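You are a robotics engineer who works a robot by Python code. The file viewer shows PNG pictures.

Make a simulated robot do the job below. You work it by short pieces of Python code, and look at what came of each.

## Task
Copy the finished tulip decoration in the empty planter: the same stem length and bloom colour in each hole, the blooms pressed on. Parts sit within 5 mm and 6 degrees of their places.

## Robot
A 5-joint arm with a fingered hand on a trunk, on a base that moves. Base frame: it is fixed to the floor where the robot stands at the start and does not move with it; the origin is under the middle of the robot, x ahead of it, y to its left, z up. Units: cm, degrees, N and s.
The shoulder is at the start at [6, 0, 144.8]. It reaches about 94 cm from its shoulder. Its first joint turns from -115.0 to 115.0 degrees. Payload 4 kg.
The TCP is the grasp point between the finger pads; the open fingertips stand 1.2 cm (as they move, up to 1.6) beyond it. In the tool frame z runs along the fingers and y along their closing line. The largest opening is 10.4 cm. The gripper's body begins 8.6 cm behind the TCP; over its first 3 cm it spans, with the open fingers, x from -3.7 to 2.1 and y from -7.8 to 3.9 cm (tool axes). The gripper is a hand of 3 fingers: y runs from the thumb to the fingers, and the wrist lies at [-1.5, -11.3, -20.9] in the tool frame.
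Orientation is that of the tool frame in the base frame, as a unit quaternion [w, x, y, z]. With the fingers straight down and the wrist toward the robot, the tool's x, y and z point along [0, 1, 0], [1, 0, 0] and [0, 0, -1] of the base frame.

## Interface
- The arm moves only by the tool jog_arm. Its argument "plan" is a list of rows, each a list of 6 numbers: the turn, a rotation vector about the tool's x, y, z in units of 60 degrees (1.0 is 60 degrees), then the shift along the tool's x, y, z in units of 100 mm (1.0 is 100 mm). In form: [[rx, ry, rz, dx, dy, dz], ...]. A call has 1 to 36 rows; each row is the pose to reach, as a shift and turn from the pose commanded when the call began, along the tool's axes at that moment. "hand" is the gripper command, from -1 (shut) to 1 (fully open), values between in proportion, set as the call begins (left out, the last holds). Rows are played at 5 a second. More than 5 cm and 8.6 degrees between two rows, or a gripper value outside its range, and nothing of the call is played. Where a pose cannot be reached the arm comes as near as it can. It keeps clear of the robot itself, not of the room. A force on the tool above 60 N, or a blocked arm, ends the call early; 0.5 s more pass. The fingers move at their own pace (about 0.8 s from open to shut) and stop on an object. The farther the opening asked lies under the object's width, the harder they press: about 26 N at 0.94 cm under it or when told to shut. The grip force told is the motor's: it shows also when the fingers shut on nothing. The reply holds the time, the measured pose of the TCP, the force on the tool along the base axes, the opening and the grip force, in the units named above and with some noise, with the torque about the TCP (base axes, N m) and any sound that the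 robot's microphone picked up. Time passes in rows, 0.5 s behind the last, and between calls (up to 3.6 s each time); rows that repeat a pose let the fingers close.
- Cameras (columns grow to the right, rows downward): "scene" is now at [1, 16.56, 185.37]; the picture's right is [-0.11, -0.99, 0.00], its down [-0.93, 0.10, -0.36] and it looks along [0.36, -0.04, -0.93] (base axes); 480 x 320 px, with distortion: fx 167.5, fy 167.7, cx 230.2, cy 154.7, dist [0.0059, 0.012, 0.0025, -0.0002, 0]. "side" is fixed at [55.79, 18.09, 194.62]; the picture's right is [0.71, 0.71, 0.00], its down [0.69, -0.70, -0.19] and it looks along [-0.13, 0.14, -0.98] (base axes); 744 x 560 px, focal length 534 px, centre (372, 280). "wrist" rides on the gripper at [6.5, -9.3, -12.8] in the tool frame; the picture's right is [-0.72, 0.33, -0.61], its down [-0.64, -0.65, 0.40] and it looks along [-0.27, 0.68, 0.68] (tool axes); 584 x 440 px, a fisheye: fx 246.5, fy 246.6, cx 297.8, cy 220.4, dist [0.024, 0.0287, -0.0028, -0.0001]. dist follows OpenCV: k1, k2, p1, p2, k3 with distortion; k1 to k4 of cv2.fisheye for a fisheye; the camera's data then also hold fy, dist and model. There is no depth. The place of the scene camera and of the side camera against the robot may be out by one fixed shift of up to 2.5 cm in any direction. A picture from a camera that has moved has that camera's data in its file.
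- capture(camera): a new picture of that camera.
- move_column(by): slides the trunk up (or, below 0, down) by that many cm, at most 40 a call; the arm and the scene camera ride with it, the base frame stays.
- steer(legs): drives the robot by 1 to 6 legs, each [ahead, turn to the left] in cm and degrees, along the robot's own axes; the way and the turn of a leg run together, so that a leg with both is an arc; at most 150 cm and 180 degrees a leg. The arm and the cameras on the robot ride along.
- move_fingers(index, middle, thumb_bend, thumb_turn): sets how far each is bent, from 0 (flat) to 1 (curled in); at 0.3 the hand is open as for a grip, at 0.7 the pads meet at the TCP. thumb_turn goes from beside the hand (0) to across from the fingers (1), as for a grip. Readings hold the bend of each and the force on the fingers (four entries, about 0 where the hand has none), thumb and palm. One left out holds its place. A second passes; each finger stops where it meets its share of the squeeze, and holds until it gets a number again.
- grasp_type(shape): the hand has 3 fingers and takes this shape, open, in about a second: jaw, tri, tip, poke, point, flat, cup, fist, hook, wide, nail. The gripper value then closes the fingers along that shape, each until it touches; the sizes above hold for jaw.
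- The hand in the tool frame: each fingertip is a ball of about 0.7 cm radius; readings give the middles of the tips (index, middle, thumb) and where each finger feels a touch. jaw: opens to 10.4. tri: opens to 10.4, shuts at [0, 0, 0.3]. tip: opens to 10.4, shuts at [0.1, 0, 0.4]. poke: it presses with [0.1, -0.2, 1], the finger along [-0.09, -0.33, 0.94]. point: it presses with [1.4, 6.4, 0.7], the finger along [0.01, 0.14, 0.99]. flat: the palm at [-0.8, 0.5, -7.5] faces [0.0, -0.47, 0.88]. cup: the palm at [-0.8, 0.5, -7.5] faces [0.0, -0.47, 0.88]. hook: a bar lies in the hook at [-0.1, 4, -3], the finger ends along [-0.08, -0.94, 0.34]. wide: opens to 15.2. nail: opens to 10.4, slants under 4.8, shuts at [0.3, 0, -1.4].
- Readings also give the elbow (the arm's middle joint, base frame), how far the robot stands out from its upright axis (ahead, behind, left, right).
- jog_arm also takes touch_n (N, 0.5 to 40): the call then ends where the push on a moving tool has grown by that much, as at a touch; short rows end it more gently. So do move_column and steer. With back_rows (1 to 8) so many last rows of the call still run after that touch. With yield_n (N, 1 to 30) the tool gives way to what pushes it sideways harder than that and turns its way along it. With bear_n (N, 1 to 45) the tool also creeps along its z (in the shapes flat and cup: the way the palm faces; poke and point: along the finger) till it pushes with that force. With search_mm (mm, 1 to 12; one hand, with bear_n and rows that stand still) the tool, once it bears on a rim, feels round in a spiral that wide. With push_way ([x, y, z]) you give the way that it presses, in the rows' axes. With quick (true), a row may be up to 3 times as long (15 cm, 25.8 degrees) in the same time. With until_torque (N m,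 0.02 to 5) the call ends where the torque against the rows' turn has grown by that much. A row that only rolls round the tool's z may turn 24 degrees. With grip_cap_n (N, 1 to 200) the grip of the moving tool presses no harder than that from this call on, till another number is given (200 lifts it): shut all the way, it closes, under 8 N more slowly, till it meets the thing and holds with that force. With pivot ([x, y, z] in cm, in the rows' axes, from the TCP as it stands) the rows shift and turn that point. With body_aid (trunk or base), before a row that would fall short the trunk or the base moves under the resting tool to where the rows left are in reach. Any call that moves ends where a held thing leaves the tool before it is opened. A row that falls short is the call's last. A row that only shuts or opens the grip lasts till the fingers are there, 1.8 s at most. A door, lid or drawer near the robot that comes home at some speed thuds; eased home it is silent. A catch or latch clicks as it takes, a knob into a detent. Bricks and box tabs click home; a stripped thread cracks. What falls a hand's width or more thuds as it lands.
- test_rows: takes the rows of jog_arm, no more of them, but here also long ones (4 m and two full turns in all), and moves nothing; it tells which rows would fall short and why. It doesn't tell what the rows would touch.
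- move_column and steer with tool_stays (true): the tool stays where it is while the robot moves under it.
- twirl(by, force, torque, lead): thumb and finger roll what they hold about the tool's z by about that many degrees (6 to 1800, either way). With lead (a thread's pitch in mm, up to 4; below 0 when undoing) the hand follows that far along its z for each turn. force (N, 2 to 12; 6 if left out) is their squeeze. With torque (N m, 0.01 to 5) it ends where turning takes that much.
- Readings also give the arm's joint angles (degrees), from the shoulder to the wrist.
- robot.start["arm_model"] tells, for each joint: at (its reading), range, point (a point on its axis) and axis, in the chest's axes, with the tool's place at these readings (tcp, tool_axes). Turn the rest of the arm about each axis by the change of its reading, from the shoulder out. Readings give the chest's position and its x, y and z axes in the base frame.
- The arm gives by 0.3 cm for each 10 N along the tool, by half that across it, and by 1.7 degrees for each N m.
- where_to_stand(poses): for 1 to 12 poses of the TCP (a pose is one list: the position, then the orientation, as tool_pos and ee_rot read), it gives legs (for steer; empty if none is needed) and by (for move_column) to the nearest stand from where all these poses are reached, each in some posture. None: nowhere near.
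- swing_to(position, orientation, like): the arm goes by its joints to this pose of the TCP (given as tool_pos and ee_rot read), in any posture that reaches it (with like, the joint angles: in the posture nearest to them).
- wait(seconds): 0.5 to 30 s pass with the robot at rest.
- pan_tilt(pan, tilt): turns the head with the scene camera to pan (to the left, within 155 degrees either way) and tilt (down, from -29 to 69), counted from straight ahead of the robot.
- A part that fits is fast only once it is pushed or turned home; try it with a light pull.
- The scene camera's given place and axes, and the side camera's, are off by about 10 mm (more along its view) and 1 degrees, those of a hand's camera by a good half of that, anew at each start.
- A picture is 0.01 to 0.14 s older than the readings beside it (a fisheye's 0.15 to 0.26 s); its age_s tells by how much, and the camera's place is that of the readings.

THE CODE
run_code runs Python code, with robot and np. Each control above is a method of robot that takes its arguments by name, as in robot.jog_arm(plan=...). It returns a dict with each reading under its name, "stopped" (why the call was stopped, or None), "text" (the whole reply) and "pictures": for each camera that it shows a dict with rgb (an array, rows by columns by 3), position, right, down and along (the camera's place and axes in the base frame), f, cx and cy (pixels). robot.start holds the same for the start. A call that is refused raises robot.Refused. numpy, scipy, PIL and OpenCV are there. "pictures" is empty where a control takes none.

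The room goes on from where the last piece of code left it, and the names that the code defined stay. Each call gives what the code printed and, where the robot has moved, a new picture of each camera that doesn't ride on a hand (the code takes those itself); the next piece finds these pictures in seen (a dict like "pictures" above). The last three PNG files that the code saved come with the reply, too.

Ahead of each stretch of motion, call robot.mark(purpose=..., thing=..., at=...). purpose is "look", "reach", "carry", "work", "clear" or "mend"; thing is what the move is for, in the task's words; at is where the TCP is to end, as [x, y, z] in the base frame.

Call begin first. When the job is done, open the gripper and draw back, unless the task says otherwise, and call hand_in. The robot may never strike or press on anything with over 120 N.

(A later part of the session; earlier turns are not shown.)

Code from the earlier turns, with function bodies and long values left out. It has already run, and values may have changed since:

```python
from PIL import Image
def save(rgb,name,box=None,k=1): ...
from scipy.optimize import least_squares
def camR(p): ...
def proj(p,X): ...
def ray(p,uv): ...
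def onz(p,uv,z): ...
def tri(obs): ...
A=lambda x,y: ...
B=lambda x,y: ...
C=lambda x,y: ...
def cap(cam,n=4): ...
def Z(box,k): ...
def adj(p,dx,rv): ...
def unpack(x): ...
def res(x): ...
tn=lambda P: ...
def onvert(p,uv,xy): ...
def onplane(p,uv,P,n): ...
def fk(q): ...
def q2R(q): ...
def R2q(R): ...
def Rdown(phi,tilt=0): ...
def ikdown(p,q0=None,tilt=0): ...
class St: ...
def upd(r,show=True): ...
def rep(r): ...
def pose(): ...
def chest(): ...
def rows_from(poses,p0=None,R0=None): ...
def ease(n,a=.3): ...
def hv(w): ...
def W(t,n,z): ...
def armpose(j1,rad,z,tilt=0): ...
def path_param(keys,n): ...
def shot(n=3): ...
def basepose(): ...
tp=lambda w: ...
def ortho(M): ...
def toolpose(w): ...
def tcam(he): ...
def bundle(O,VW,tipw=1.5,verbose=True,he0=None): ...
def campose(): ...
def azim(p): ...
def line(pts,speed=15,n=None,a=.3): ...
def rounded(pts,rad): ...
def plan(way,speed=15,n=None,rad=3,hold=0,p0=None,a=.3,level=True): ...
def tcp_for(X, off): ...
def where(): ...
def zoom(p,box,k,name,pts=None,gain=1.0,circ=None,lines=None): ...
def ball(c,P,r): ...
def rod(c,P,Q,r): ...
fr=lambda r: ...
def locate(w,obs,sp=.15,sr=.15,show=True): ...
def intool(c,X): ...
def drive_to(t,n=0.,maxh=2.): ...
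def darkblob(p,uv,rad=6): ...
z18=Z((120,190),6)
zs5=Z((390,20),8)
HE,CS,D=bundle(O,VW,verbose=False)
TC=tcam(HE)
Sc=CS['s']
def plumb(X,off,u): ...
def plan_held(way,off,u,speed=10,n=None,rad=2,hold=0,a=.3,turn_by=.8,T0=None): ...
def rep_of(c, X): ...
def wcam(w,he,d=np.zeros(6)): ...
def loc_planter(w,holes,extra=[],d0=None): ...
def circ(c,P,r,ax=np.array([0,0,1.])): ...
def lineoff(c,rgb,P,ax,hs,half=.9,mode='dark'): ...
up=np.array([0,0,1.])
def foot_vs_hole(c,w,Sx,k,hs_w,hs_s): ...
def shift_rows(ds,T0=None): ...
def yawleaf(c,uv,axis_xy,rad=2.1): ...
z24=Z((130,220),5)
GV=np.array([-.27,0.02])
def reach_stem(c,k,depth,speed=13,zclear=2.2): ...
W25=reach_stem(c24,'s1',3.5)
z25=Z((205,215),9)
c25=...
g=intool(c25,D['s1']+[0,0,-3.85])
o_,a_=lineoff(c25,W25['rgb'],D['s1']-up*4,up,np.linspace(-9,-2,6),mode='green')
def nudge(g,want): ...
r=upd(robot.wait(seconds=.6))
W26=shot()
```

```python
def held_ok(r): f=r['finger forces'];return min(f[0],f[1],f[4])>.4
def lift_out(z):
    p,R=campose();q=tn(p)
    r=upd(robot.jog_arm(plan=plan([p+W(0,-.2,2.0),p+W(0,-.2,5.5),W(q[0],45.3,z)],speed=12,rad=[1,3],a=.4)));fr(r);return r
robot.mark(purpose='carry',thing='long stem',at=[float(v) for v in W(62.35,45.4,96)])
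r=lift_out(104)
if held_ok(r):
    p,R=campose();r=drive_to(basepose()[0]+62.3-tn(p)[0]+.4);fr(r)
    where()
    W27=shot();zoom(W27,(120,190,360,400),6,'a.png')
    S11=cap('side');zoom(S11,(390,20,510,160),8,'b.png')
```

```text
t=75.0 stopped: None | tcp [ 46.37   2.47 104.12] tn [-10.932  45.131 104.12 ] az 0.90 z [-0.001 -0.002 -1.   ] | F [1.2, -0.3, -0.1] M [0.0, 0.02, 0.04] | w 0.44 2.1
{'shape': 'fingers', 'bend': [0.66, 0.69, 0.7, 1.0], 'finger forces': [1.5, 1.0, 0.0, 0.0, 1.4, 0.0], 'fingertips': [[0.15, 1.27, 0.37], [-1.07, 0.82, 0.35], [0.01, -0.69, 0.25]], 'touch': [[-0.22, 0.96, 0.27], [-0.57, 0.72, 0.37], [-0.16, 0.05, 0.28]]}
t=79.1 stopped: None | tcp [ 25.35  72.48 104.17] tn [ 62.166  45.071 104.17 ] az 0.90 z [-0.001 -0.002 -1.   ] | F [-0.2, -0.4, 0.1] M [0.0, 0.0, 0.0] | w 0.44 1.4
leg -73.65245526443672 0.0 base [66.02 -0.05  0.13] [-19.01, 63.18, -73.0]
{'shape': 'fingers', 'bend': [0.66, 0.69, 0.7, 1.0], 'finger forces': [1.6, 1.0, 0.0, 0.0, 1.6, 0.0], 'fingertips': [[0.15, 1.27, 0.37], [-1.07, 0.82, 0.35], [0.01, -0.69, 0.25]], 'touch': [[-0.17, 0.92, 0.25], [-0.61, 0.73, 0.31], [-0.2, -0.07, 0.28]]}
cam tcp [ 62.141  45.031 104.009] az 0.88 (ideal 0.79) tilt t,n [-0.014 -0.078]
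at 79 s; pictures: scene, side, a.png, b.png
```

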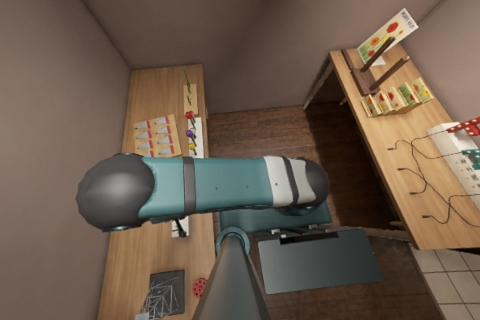

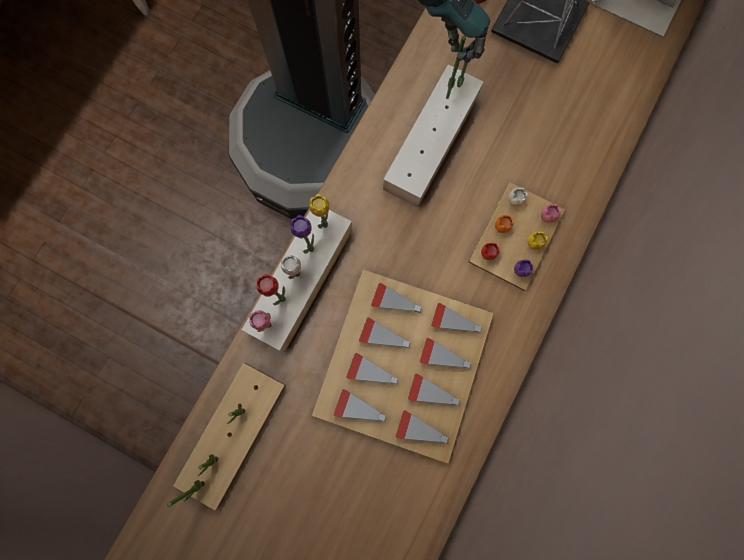

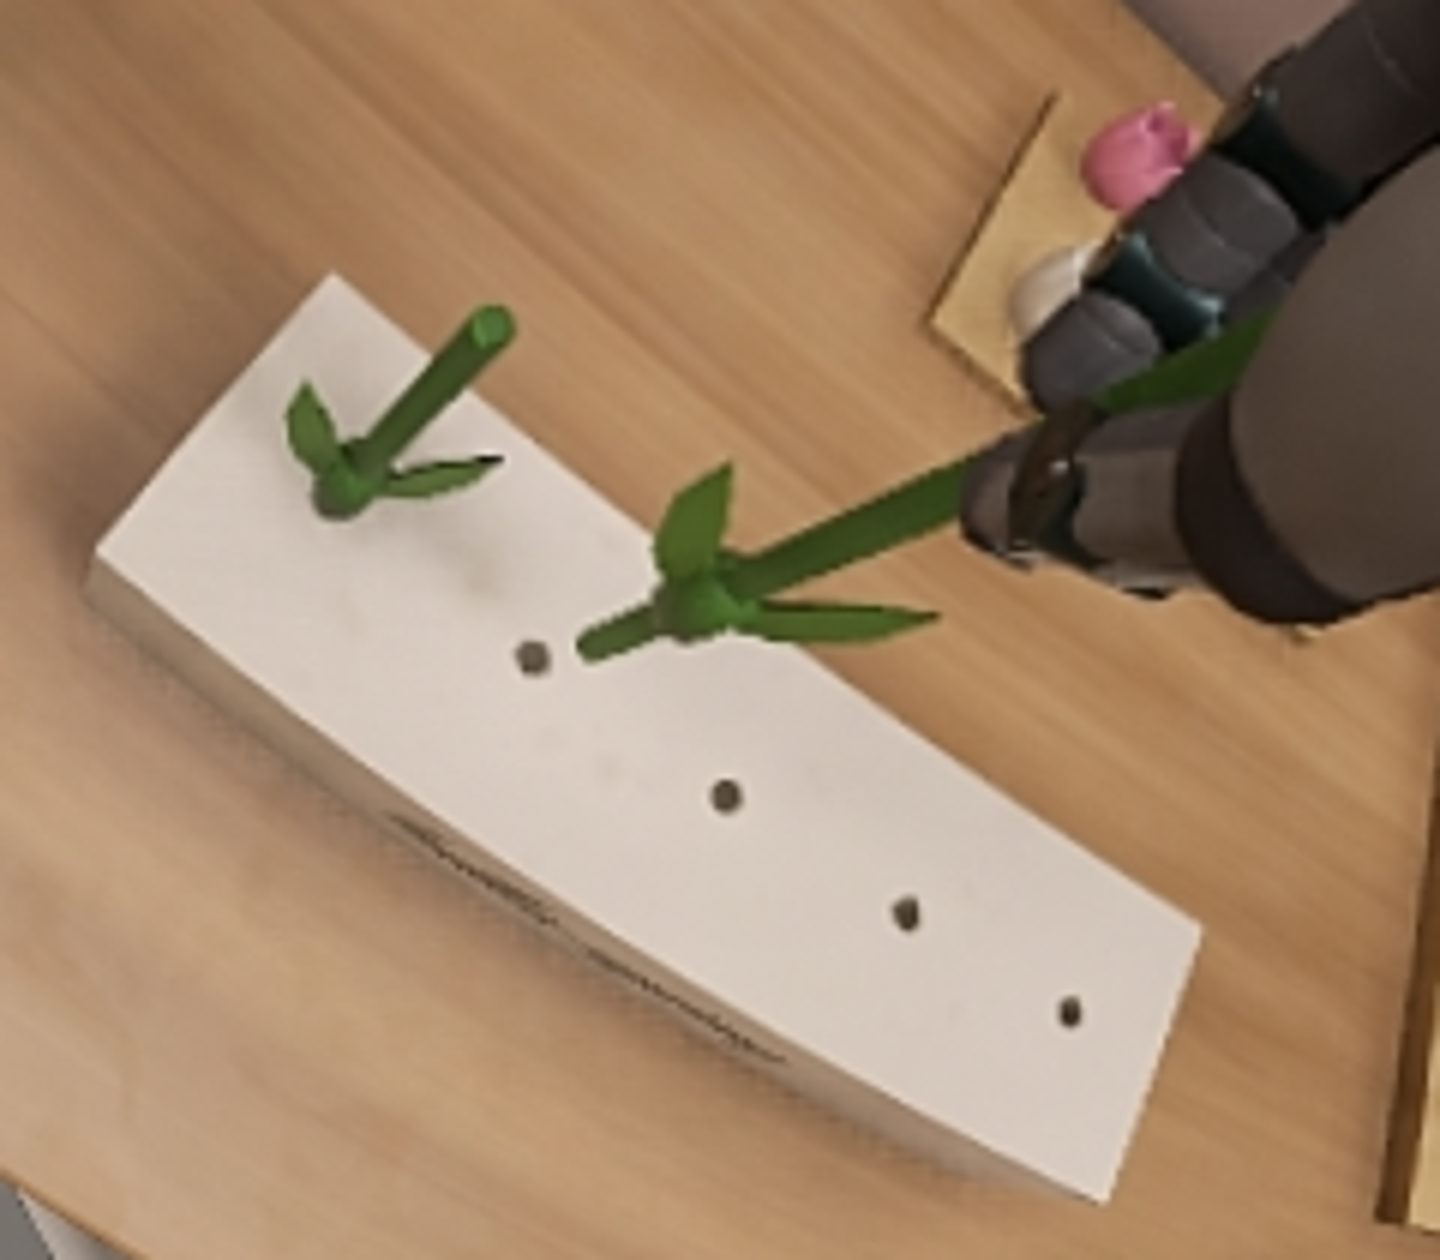

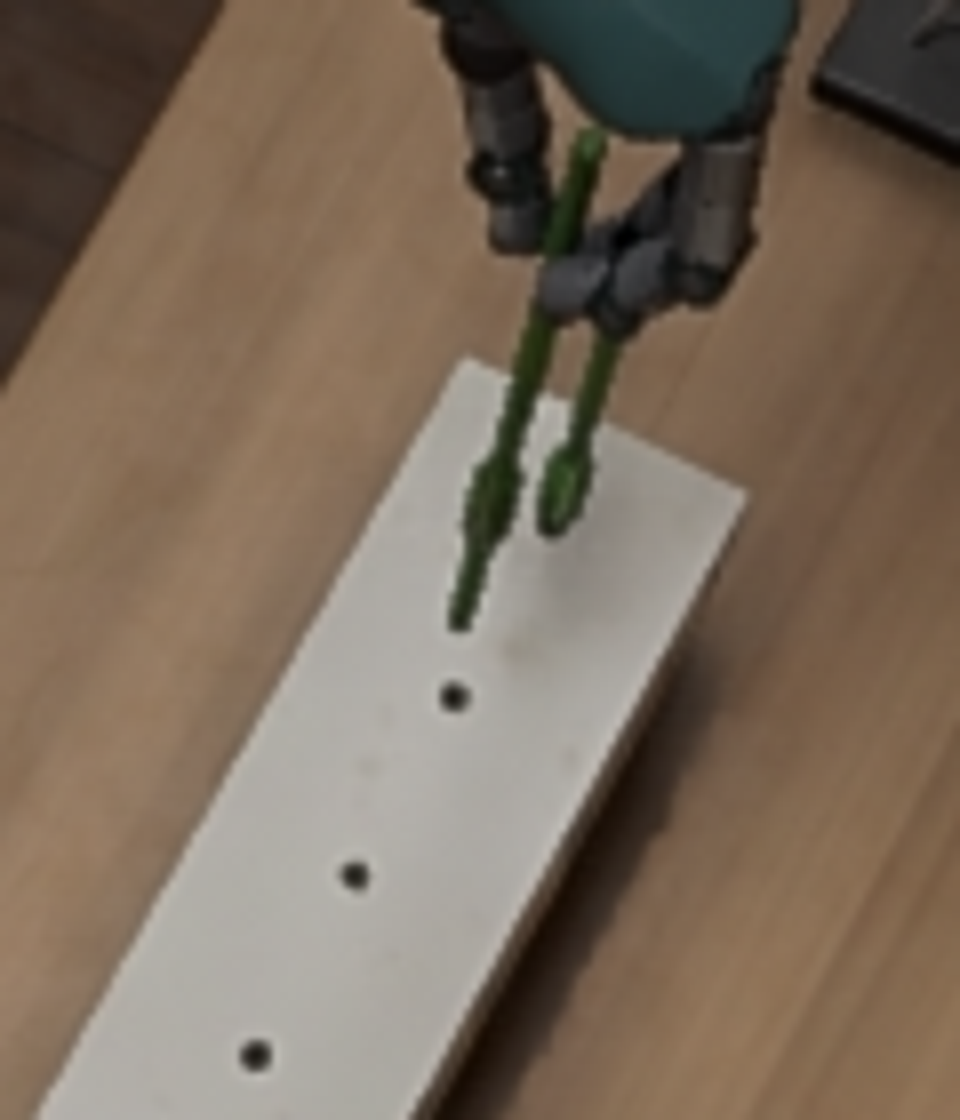

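```python
def fit_held(uv_foot,uv_leaves,zfoot,grip=np.array([-.25,.33,.3])):
    """stem pose in the tool frame from the foot's and leaf tips' pixels"""
    def model(x):
        f=np.array(x[:3]);u=f-grip;u/=np.linalg.norm(u)
        a=np.array([1.,0,0]);a-=u*(a@u);a/=np.linalg.norm(a);b=np.cross(u,a)
        l=a*np.cos(x[3])+b*np.sin(x[3])
        return f,u,[f-u*10.6+2.1*l,f-u*10.6-2.1*l]
    def res(x):
        f,u,L=model(x);r=list((proj(TC,f)[0]-uv_foot)/.3)+[(f[2]-zfoot)/.12]
        for P,uv in zip(L,uv_leaves):
            if uv is not None: r+=list((proj(TC,P)[0]-uv)/.6)
        return r
    o=least_squares(res,[-.3,.2,zfoot,0]);f,u,L=model(o.x)
    print('foot',f,'lean',np.degrees(u[:2]),'leaf yaw to +y %.1f'%np.degrees(o.x[3]),'res',np.round(o.fun,1));return f,u,np.degrees(o.x[3])
foot,u,ly=fit_held(z18(591,646),[z18(731,461),z18(942,615)],16.6)
c27=loc_planter(W27,['h4','h3','h2','h1'],extra=[(D['pBL'],z18(333,270)),(D['pFL'],z18(94,549)),(D['pBR'],z18(1203,929)),(D['pFR'],z18(1107,1203))])
p,R=c27['T'];Fw=p+R@foot;print('wrist: foot-hole',tn(Fw-D['h4']))
print('side: foot-hole',tn(onz(Sc,zs5(460,621),Fw[2])-D['h4']))
p,R=campose();print('reported: foot-hole',tn(p+R@foot-D['h4']))
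print('stem 5 leaves',yawleaf(c27,z18(306,380),D['h5']),yawleaf(c27,z18(504,459),D['h5']))
```

```text
foot [-0.224  0.265 16.668] lean [ 0.091 -0.228] leaf yaw to +y -1.0 res [-0.   0.3  0.6  0.4 -0.4 -0.1 -0.7]
shift [ 0.021 -0.104 -0.027] rot [ 0.053 -0.119  0.09 ] res [[-0.3, -0.1], [0.0, 0.1], [0.2, 0.0], [-0.1, 0.1], [0.2, -0.0], [-0.0, 0.2], [0.3, -0.6], [-0.4, 0.3]]
wrist: foot-hole [-0.104 -0.412  4.387]
side: foot-hole [-0.361 -0.339  4.387]
reported: foot-hole [-0.13  -0.346  4.414]
stem 5 leaves [(-25.5, 90.46), (11.7, 86.94)] [(-136.6, 94.86), (162.5, 90.02)]
at 79 s; pictures: none, as the robot has not moved
```

```python
def over_hole(k,dfoot,foot,u,h=.9):
    T0=campose();p,R=T0;X=p+R@foot-dfoot+up*h
    r=upd(robot.jog_arm(plan=plan_held([X],foot,u,n=4,hold=1,T0=T0)));fr(r)
    w=shot();S=cap('side');return w,S
W28,S12=over_hole('h4',W(-.15,-.37,4.4),foot,u)
def check_hole(w,S,k,holes,foot):
    c=loc_planter(w,holes,d0=np.zeros(6));p,R=c['T'];Fw=p+R@foot;print('model foot-hole',tn(Fw-D[k]))
    d=foot_vs_hole(c,w,S,k,np.linspace(1.8,3.9,8),np.linspace(1.8,3.9,8))
    uv=proj(c,D[k])[0].astype(int);us=proj(Sc,D[k])[0].astype(int);S=dict(Sc,rgb=S['rgb'])
    a=zoom(w,(uv[0]-18,uv[1]-22,uv[0]+32,uv[1]+18),14,None,lines=[circ(c,D[k],.47)]+rod(c,D[k]+up,D[k]+up*4,.35))
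    b=zoom(S,(us[0]-12,us[1]-22,us[0]+16,us[1]+6),20,None,lines=[circ(S,D[k],.47)]+rod(S,D[k]+up,D[k]+up*6,.35))
    im=Image.new('RGB',(a.width+b.width,560));im.paste(a,(0,0));im.paste(b,(a.width,0));im.save('a.png')
    return d,(Fw-D[k])[2]
d,hh=check_hole(W28,S12,'h4',['h3','h2','h1'],foot)
```

```text
t=81.3 stopped: None | tcp [ 25.66  72.76 100.59] tn [ 62.345  45.448 100.59 ] az 0.99 z [ 0.007  0.002 -1.   ] | F [0.4, 0.1, 0.7] M [0.0, -0.02, -0.01] | w 0.44 2.0
{'shape': 'fingers', 'bend': [0.66, 0.69, 0.7, 1.0], 'finger forces': [1.5, 1.0, 0.0, 0.0, 1.5, 0.0], 'fingertips': [[0.15, 1.27, 0.37], [-1.07, 0.82, 0.35], [0.01, -0.69, 0.25]], 'touch': [[-0.16, 0.95, 0.26], [-0.72, 0.72, 0.36], [-0.24, 0.0, 0.31]]}
shift [-0.153 -0.124 -0.199] rot [ 0.062  0.059 -0.019] res [[0.1, 0.1], [0.1, -0.1], [-0.2, -0.0]]
model foot-hole [0.012 0.082 0.819]
wrist [ 0.    0.01  0.   -0.    0.01 -0.01  0.    0.  ] [0.845 0.534] side [-0.04 -0.06 -0.05 -0.02 -0.04 -0.04 -0.03 -0.03] [-0.209 -0.978]
stem-hole [-0.026  0.047  0.   ]
at 81 s; pictures: scene, side, a.png
```

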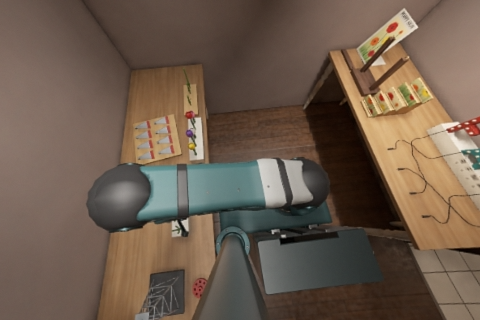

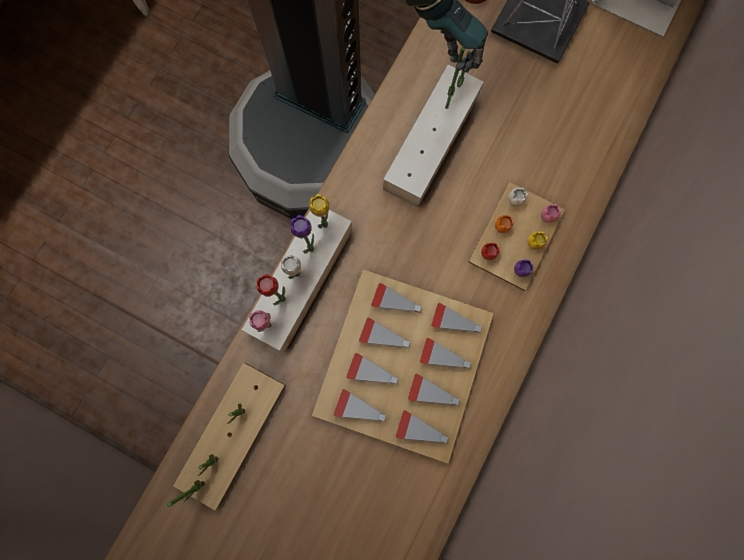

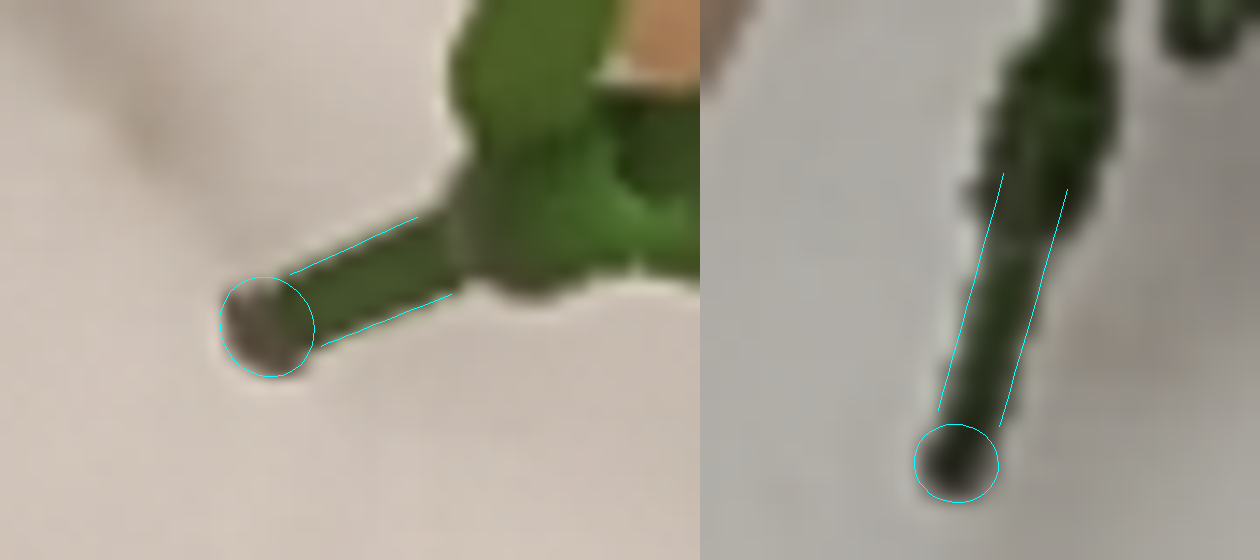

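```python
def insert(d,hh):
    tot=hh+4.0;hs=[.3,hh*.8,hh+.25,hh+.9,hh+1.8,hh+2.7,hh+3.4,hh+3.8,tot]
    r=upd(robot.jog_arm(plan=shift_rows([-d-up*h for h in hs])));fr(r)
    w=shot();zoom(w,(190,215,355,350),7,'a.png');return w
W29=insert(d,hh+.05)
```

```text
t=83.5 stopped: None | tcp [25.41 72.85 95.8 ] tn [62.503 45.234 95.8  ] az 0.99 z [ 0.007  0.002 -1.   ] | F [-0.9, 0.1, 0.0] M [-0.04, 0.03, -0.02] | w 0.44 1.9
{'shape': 'fingers', 'bend': [0.66, 0.69, 0.7, 1.0], 'finger forces': [1.6, 1.0, 0.0, 0.0, 1.6, 0.0], 'fingertips': [[0.15, 1.27, 0.37], [-1.07, 0.82, 0.35], [0.01, -0.69, 0.25]], 'touch': [[-0.24, 0.92, 0.29], [-0.62, 0.61, 0.39], [-0.24, 0.03, 0.28]]}
at 83 s; pictures: scene, side, a.png
```

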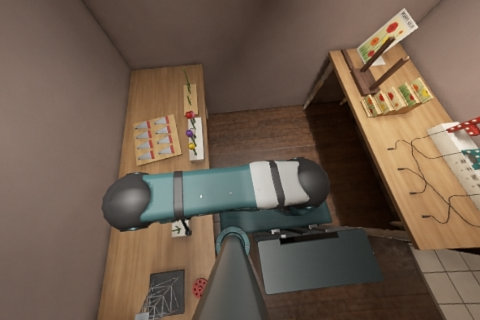

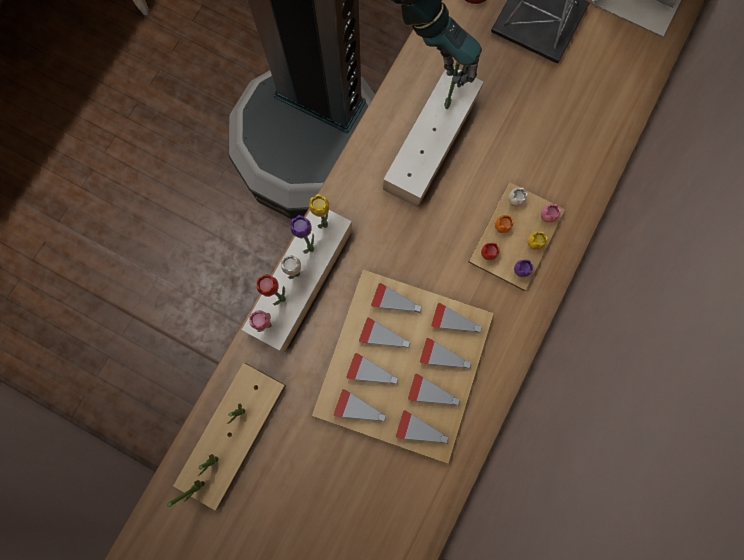

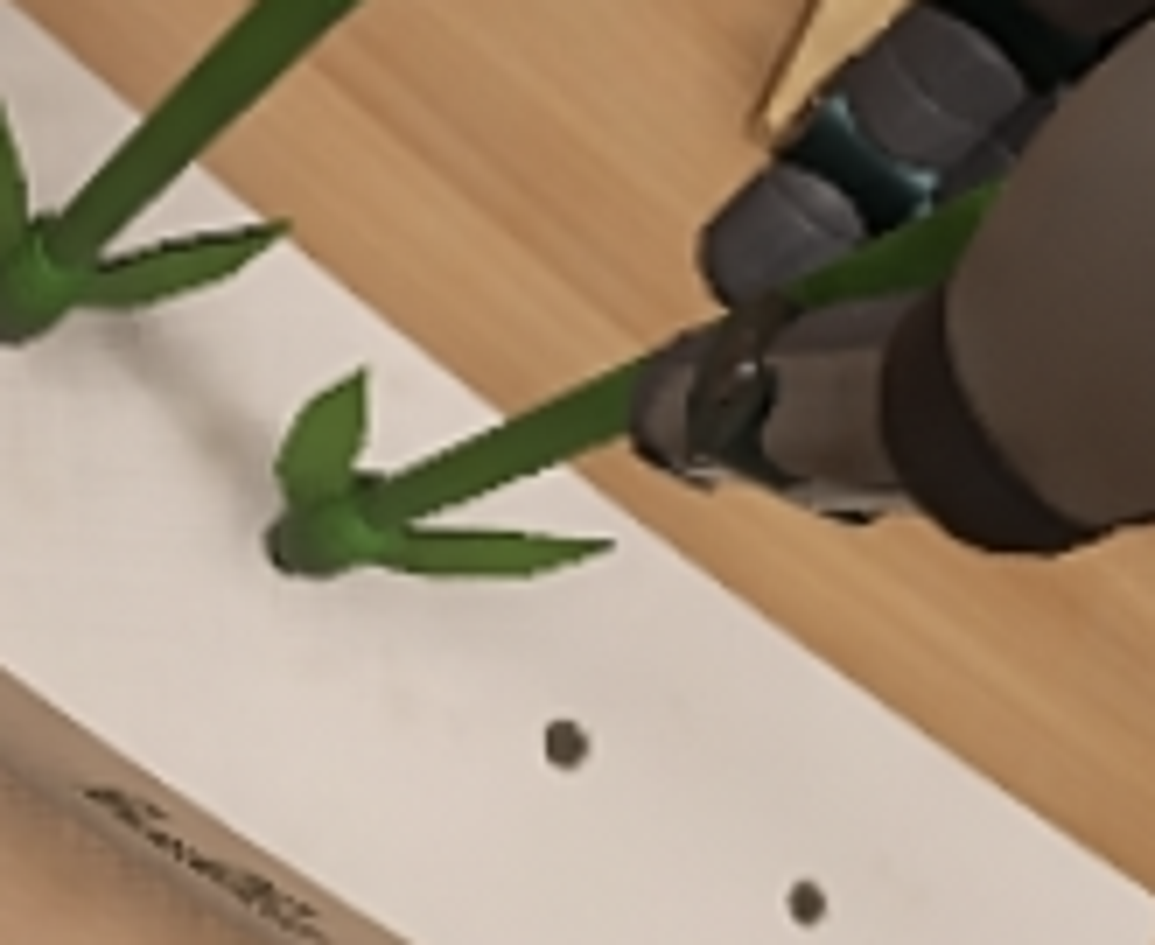

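```python
def let_go(thing,ztop):
    p,R=campose();q=tn(p)
    robot.mark(purpose='clear',thing=thing,at=[float(v) for v in W(q[0],q[1]+.4,ztop)])
    r=upd(robot.move_fingers(thumb_bend=.61));fr(r)
    r=upd(robot.jog_arm(plan=plan([p+W(0,.6,1.0),p+W(0,.6,ztop-q[2])],speed=12,rad=.8)));fr(r)
let_go('long stem',101.8)
W30=shot();S13=cap('side');zoom(W30,(120,190,360,400),5,'a.png');zoom(S13,(410,20,500,140),8,'b.png')
robot.mark(purpose='reach',thing='short stem',at=[float(v) for v in W(-16.35,38.3,87.6)])
p,R=campose();r=drive_to(basepose()[0]+(-16.35-tn(p)[0])+.5);fr(r)
where()
W31=shot();zoom(W31,(130,220,380,420),5,'c.png')
```

```text
t=84.4 stopped: None | tcp [25.43 72.84 95.77] tn [62.488 45.251 95.77 ] az 0.99 z [ 0.007  0.002 -1.   ] | F [0.6, -0.9, 0.9] M [0.0, -0.01, 0.0] | w 1.52 0.7
{'mean force': [0.74, -0.07, 0.48], 'shape': 'fingers', 'bend': [0.67, 0.7, 0.68, 1.0], 'finger forces': [0.4, 1.1, 0.0, 0.0, 0.0, 0.1], 'fingertips': [[0.17, 1.25, 0.27], [-1.02, 0.73, 0.35], [0.08, -1.79, 0.46]], 'touch': [[-0.31, 0.98, 0.26], [-0.62, 0.46, 0.38], None]}
t=85.7 stopped: None | tcp [ 25.95  72.92 101.72] tn [ 62.415  45.772 101.72 ] az 1.31 z [ 0.003 -0.002 -1.   ] | F [-0.5, -1.6, 0.3] M [-0.01, -0.01, -0.02] | w 1.75 0.1
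{'shape': 'fingers', 'bend': [0.66, 0.7, 0.62, 1.0], 'finger forces': [0.0, 0.1, 0.0, 0.0, 0.1, 0.0], 'fingertips': [[0.22, 1.39, 0.36], [-1.02, 0.73, 0.35], [-0.01, -2.05, 0.32]]}
t=90.0 stopped: None | tcp [ 48.87  -2.77 101.76] tn [-16.669  46.023 101.76 ] az 1.15 z [ 0.002 -0.004 -1.   ] | F [-0.3, -0.1, 0.4] M [-0.03, 0.01, -0.02] | w 1.75 0.0
leg 78.4046013686059 0.0 base [-12.94  -0.11   0.02] [3.45, -12.75, -73.1]
{'shape': 'fingers', 'bend': [0.66, 0.7, 0.62, 1.0], 'finger forces': [0.0, 0.0, 0.0, 0.0, 0.0, 0.0], 'fingertips': [[0.22, 1.39, 0.36], [-1.02, 0.73, 0.35], [-0.01, -2.05, 0.32]]}
cam tcp [-16.736  46.042 101.777] az 1.23 (ideal 0.88) tilt t,n [-0.249 -0.065]
at 90 s; pictures: scene, side, a.png, b.png, c.png
```

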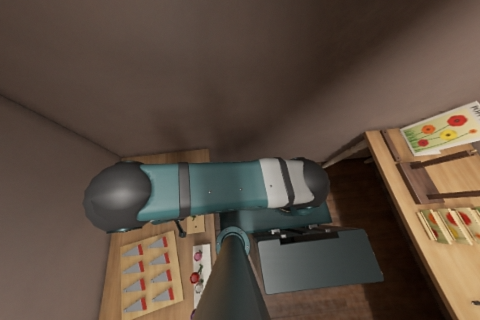

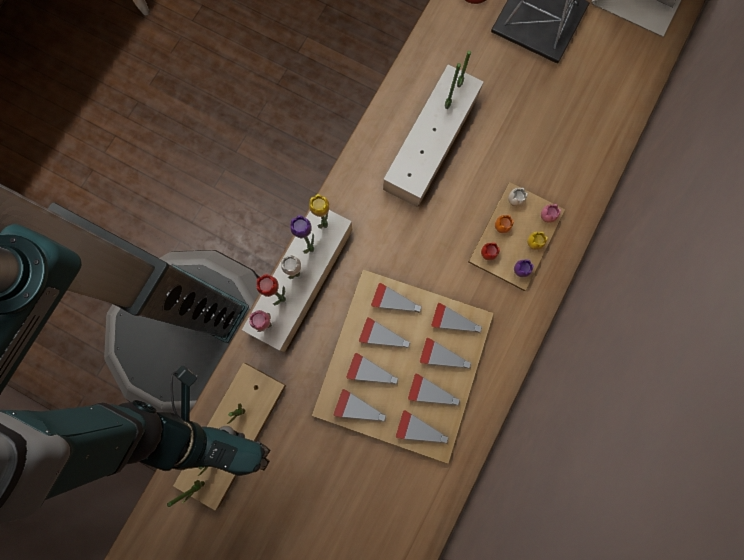

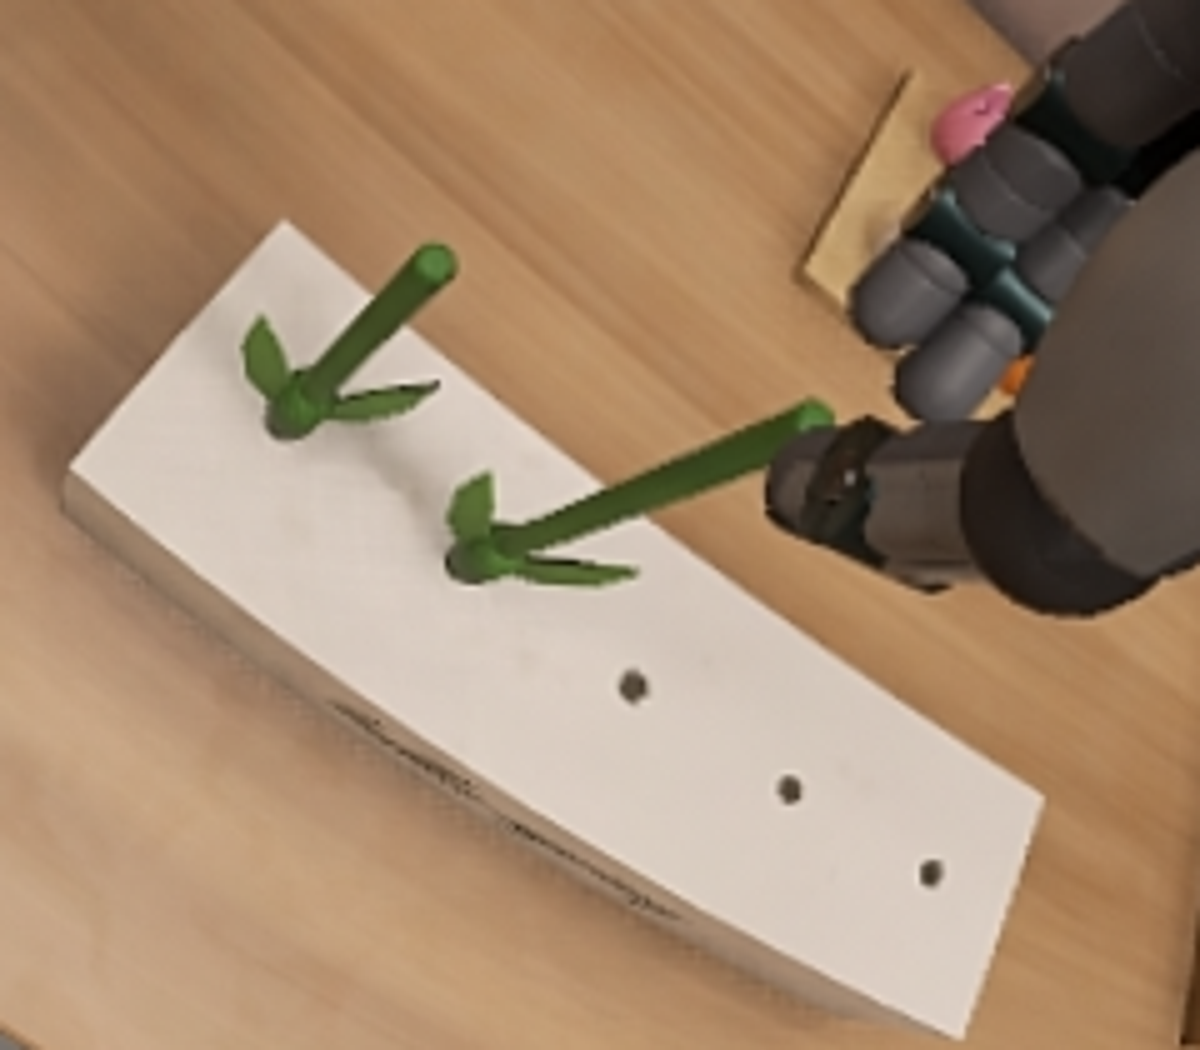

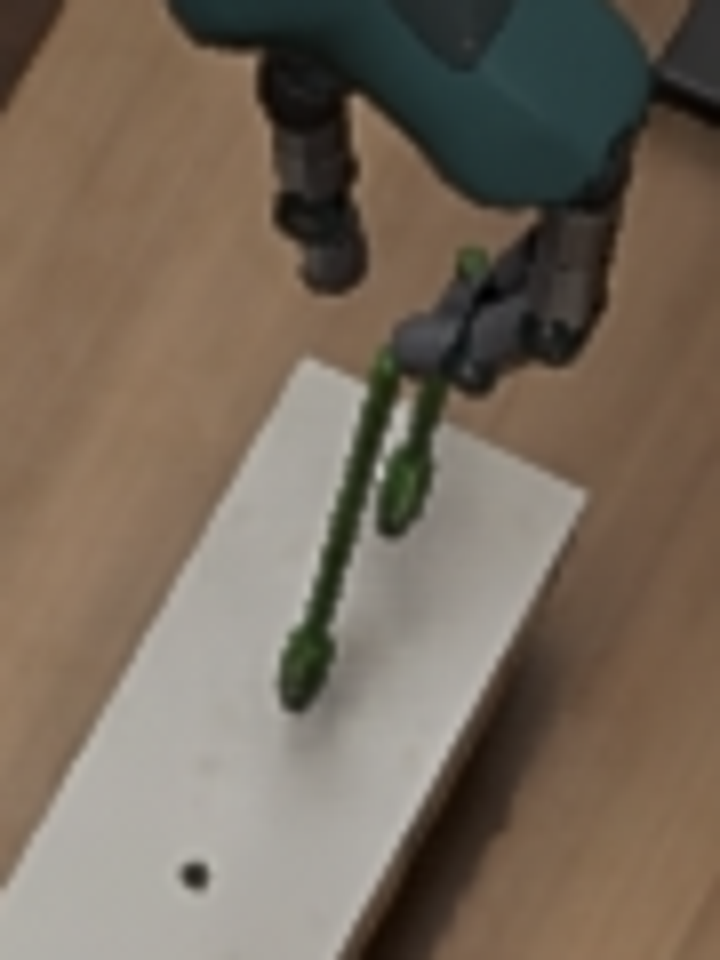

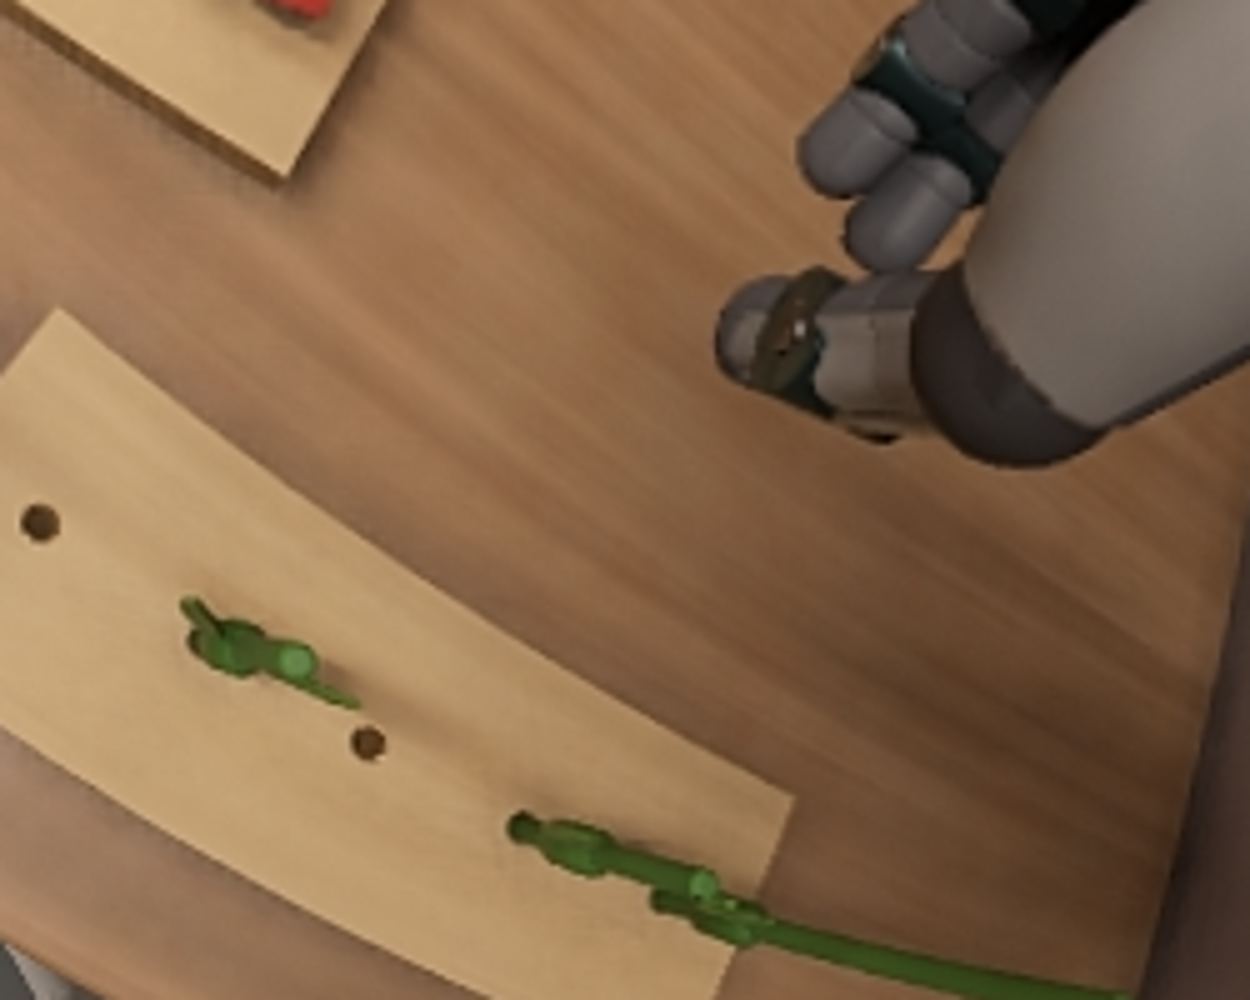

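```python
def vee(r):
    a,b=np.array(r['fingertips'][0][:2]),np.array(r['fingertips'][1][:2]);m=(a+b)/2;e=a-b;L=np.linalg.norm(e);nrm=np.array([e[1],-e[0]])/L
    return m+nrm*np.sqrt(1.02**2-L*L/4)
r=upd(robot.move_fingers(middle=.675));fr(r);GV=vee(r);print(GV)
c31=locate(W31,[(D['s2'],z24(296,661)),(D['s4'],z24(703,885)),(D['rBL'],z24(58,305)),(D['rBR'],z24(797,796)),(D['bFR'],z24(287,176))],sp=.3,sr=.2)
def reach_stem(X,depth,long_,speed=14):
    p,R=campose()
    a=tcp_for(X,[GV[0],GV[1]-.75,2.2]);b=tcp_for(X,[GV[0],GV[1]-.75,-depth+.7]);e=tcp_for(X,[GV[0],GV[1]-.1,-depth])
    a[2]=max(a[2],min(p[2],a[2]+1.0)) if long_ else a[2]+2.5
    print(tn(a),tn(b),tn(e))
    r=upd(robot.jog_arm(plan=plan([a,b,e],speed=speed,rad=[1.6 if long_ else 3,.6],a=.35)));fr(r)
    w=shot();g=[GV[0],GV[1]-.1]
    zoom(w,(190,205,360,335),8,'a.png',gain=1.3,lines=[ball(TC,t,.65) for t in w['tips']]+rod(TC,[*g,-depth],[*g,X[2]-depth-79],.35),pts=proj(TC,[[*g,-depth]]))
    return w
W32=reach_stem(D['s2']+W(.05,-.15,0),1.5,False)
```

```text
t=90.8 stopped: None | tcp [ 48.89  -2.81 101.76] tn [-16.713  46.031 101.76 ] az 1.15 z [ 0.002 -0.004 -1.   ] | F [-0.2, 0.0, -0.2] M [-0.02, 0.03, 0.03] | w 1.74 0.0
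{'mean force': [-0.26, -0.14, -0.15], 'shape': 'fingers', 'bend': [0.66, 0.67, 0.61, 1.0], 'finger forces': [0.1, 0.0, 0.0, 0.0, 0.0, 0.0], 'fingertips': [[0.22, 1.39, 0.36], [-1.1, 1.07, 0.31], [-0.01, -2.05, 0.32]]}
[-0.261  0.49 ]
shift [-0.156  0.173  0.05 ] rot [ 0.172  0.05  -0.181] res [[0.1, -0.0], [-0.0, -0.1], [0.2, 0.3], [-0.2, 0.4], [-0.1, -0.5]]
[-16.33   38.445  93.67 ] [-16.33   38.445  88.17 ] [-16.35   37.795  87.47 ]
t=93.1 stopped: None | tcp [40.85 -4.76 87.39] tn [-16.275  37.769  87.39 ] az 1.82 z [-0.003 -0.    -1.   ] | F [0.1, -0.3, 0.0] M [-0.03, 0.0, 0.01] | w 1.74 0.1
{'shape': 'fingers', 'bend': [0.66, 0.67, 0.61, 1.0], 'finger forces': [0.0, 0.0, 0.1, 0.0, 0.0, 0.0], 'fingertips': [[0.22, 1.39, 0.36], [-1.1, 1.07, 0.31], [-0.01, -2.05, 0.32]]}
at 93 s; pictures: scene, side, a.png
```

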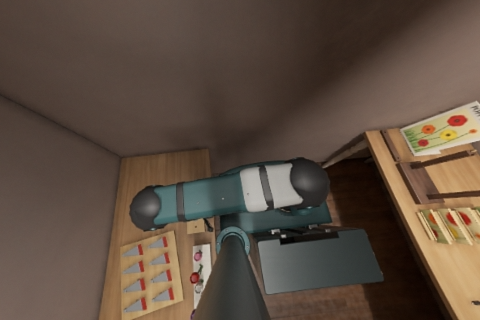

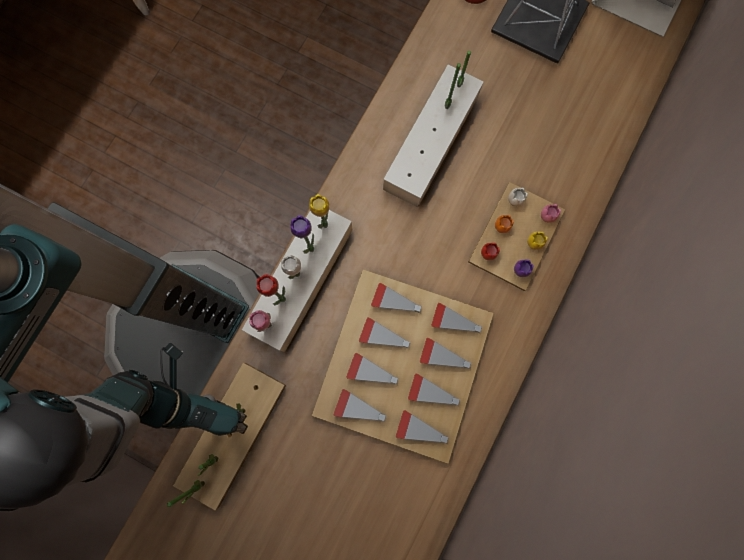

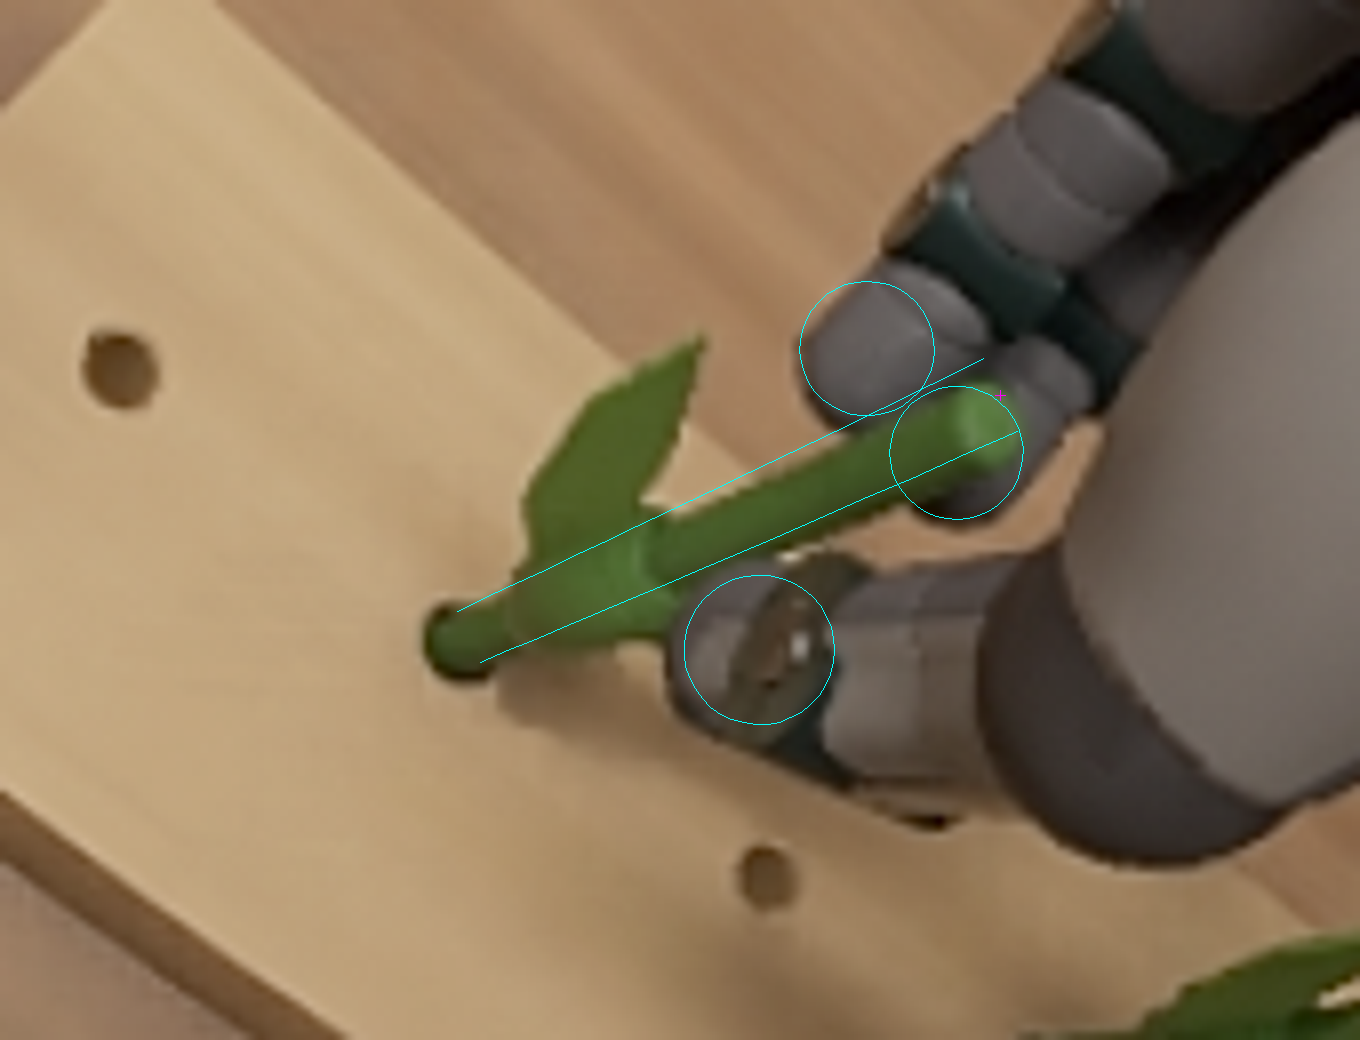

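```python
z32=Z((190,205),8)
RH={i:np.r_[D['s%d'%i][:2],78.94] for i in range(1,6)}
c32=locate(W32,[(RH[1],z32(120,369)),(RH[3],z32(767,877)),(RH[2],z32(464,643))],sp=.15,sr=.12)
T=onz(c32,z32(988,423),88.97);print(tn(T-D['s2']),intool(c32,T),intool(c32,RH[2]))
p,R=campose();print('by readings',R.T@(D['s2']+W(.05,-.15,0)-p))
```

```text
shift [-0.079  0.244  0.223] rot [-0.016 -0.03  -0.01 ] res [[0.3, -0.1], [0.4, -0.0], [-0.6, 0.1]]
[-0.054 -0.147  0.   ] [-0.325  0.158 -1.375] [-0.269  0.323  8.655]
by readings [-0.307  0.399 -1.598]
at 93 s; pictures: none, as the robot has not moved
```

```python
def close_thumb():
    num=.70+(GV[1]-.2)/13+.005
    r=upd(robot.move_fingers(thumb_bend=float(num)));print(num)
    r=upd(robot.wait(seconds=.8));fr(r);return r
r=close_thumb()
W33=shot();zoom(W33,(190,205,360,335),8,'a.png',gain=1.3)
```

```text
t=94.4 stopped: None | tcp [40.87 -4.75 87.43] tn [-16.271  37.791  87.43 ] az 1.82 z [-0.001 -0.002 -1.   ] | F [-0.1, 0.2, 0.0] M [-0.02, -0.01, 0.01] | w 0.38 1.6
0.7273362790026636
t=95.2 stopped: None | tcp [40.87 -4.76 87.43] tn [-16.281  37.788  87.43 ] az 1.82 z [-0.001 -0.002 -1.   ] | F [0.0, -1.0, -0.6] M [0.0, -0.01, -0.03] | w 0.26 3.3
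{'mean force': [-0.11, 0.25, -0.09], 'shape': 'fingers', 'bend': [0.65, 0.66, 0.72, 1.0], 'finger forces': [1.2, 2.4, 0.0, 0.1, 2.6, 0.1], 'fingertips': [[0.22, 1.39, 0.36], [-0.99, 1.09, 0.48], [-0.04, -0.51, 0.22]], 'touch': [[-0.16, 1.04, 0.3], [-0.64, 0.75, 0.31], [-0.26, 0.1, 0.18]]}
at 95 s; pictures: scene, side, a.png
```

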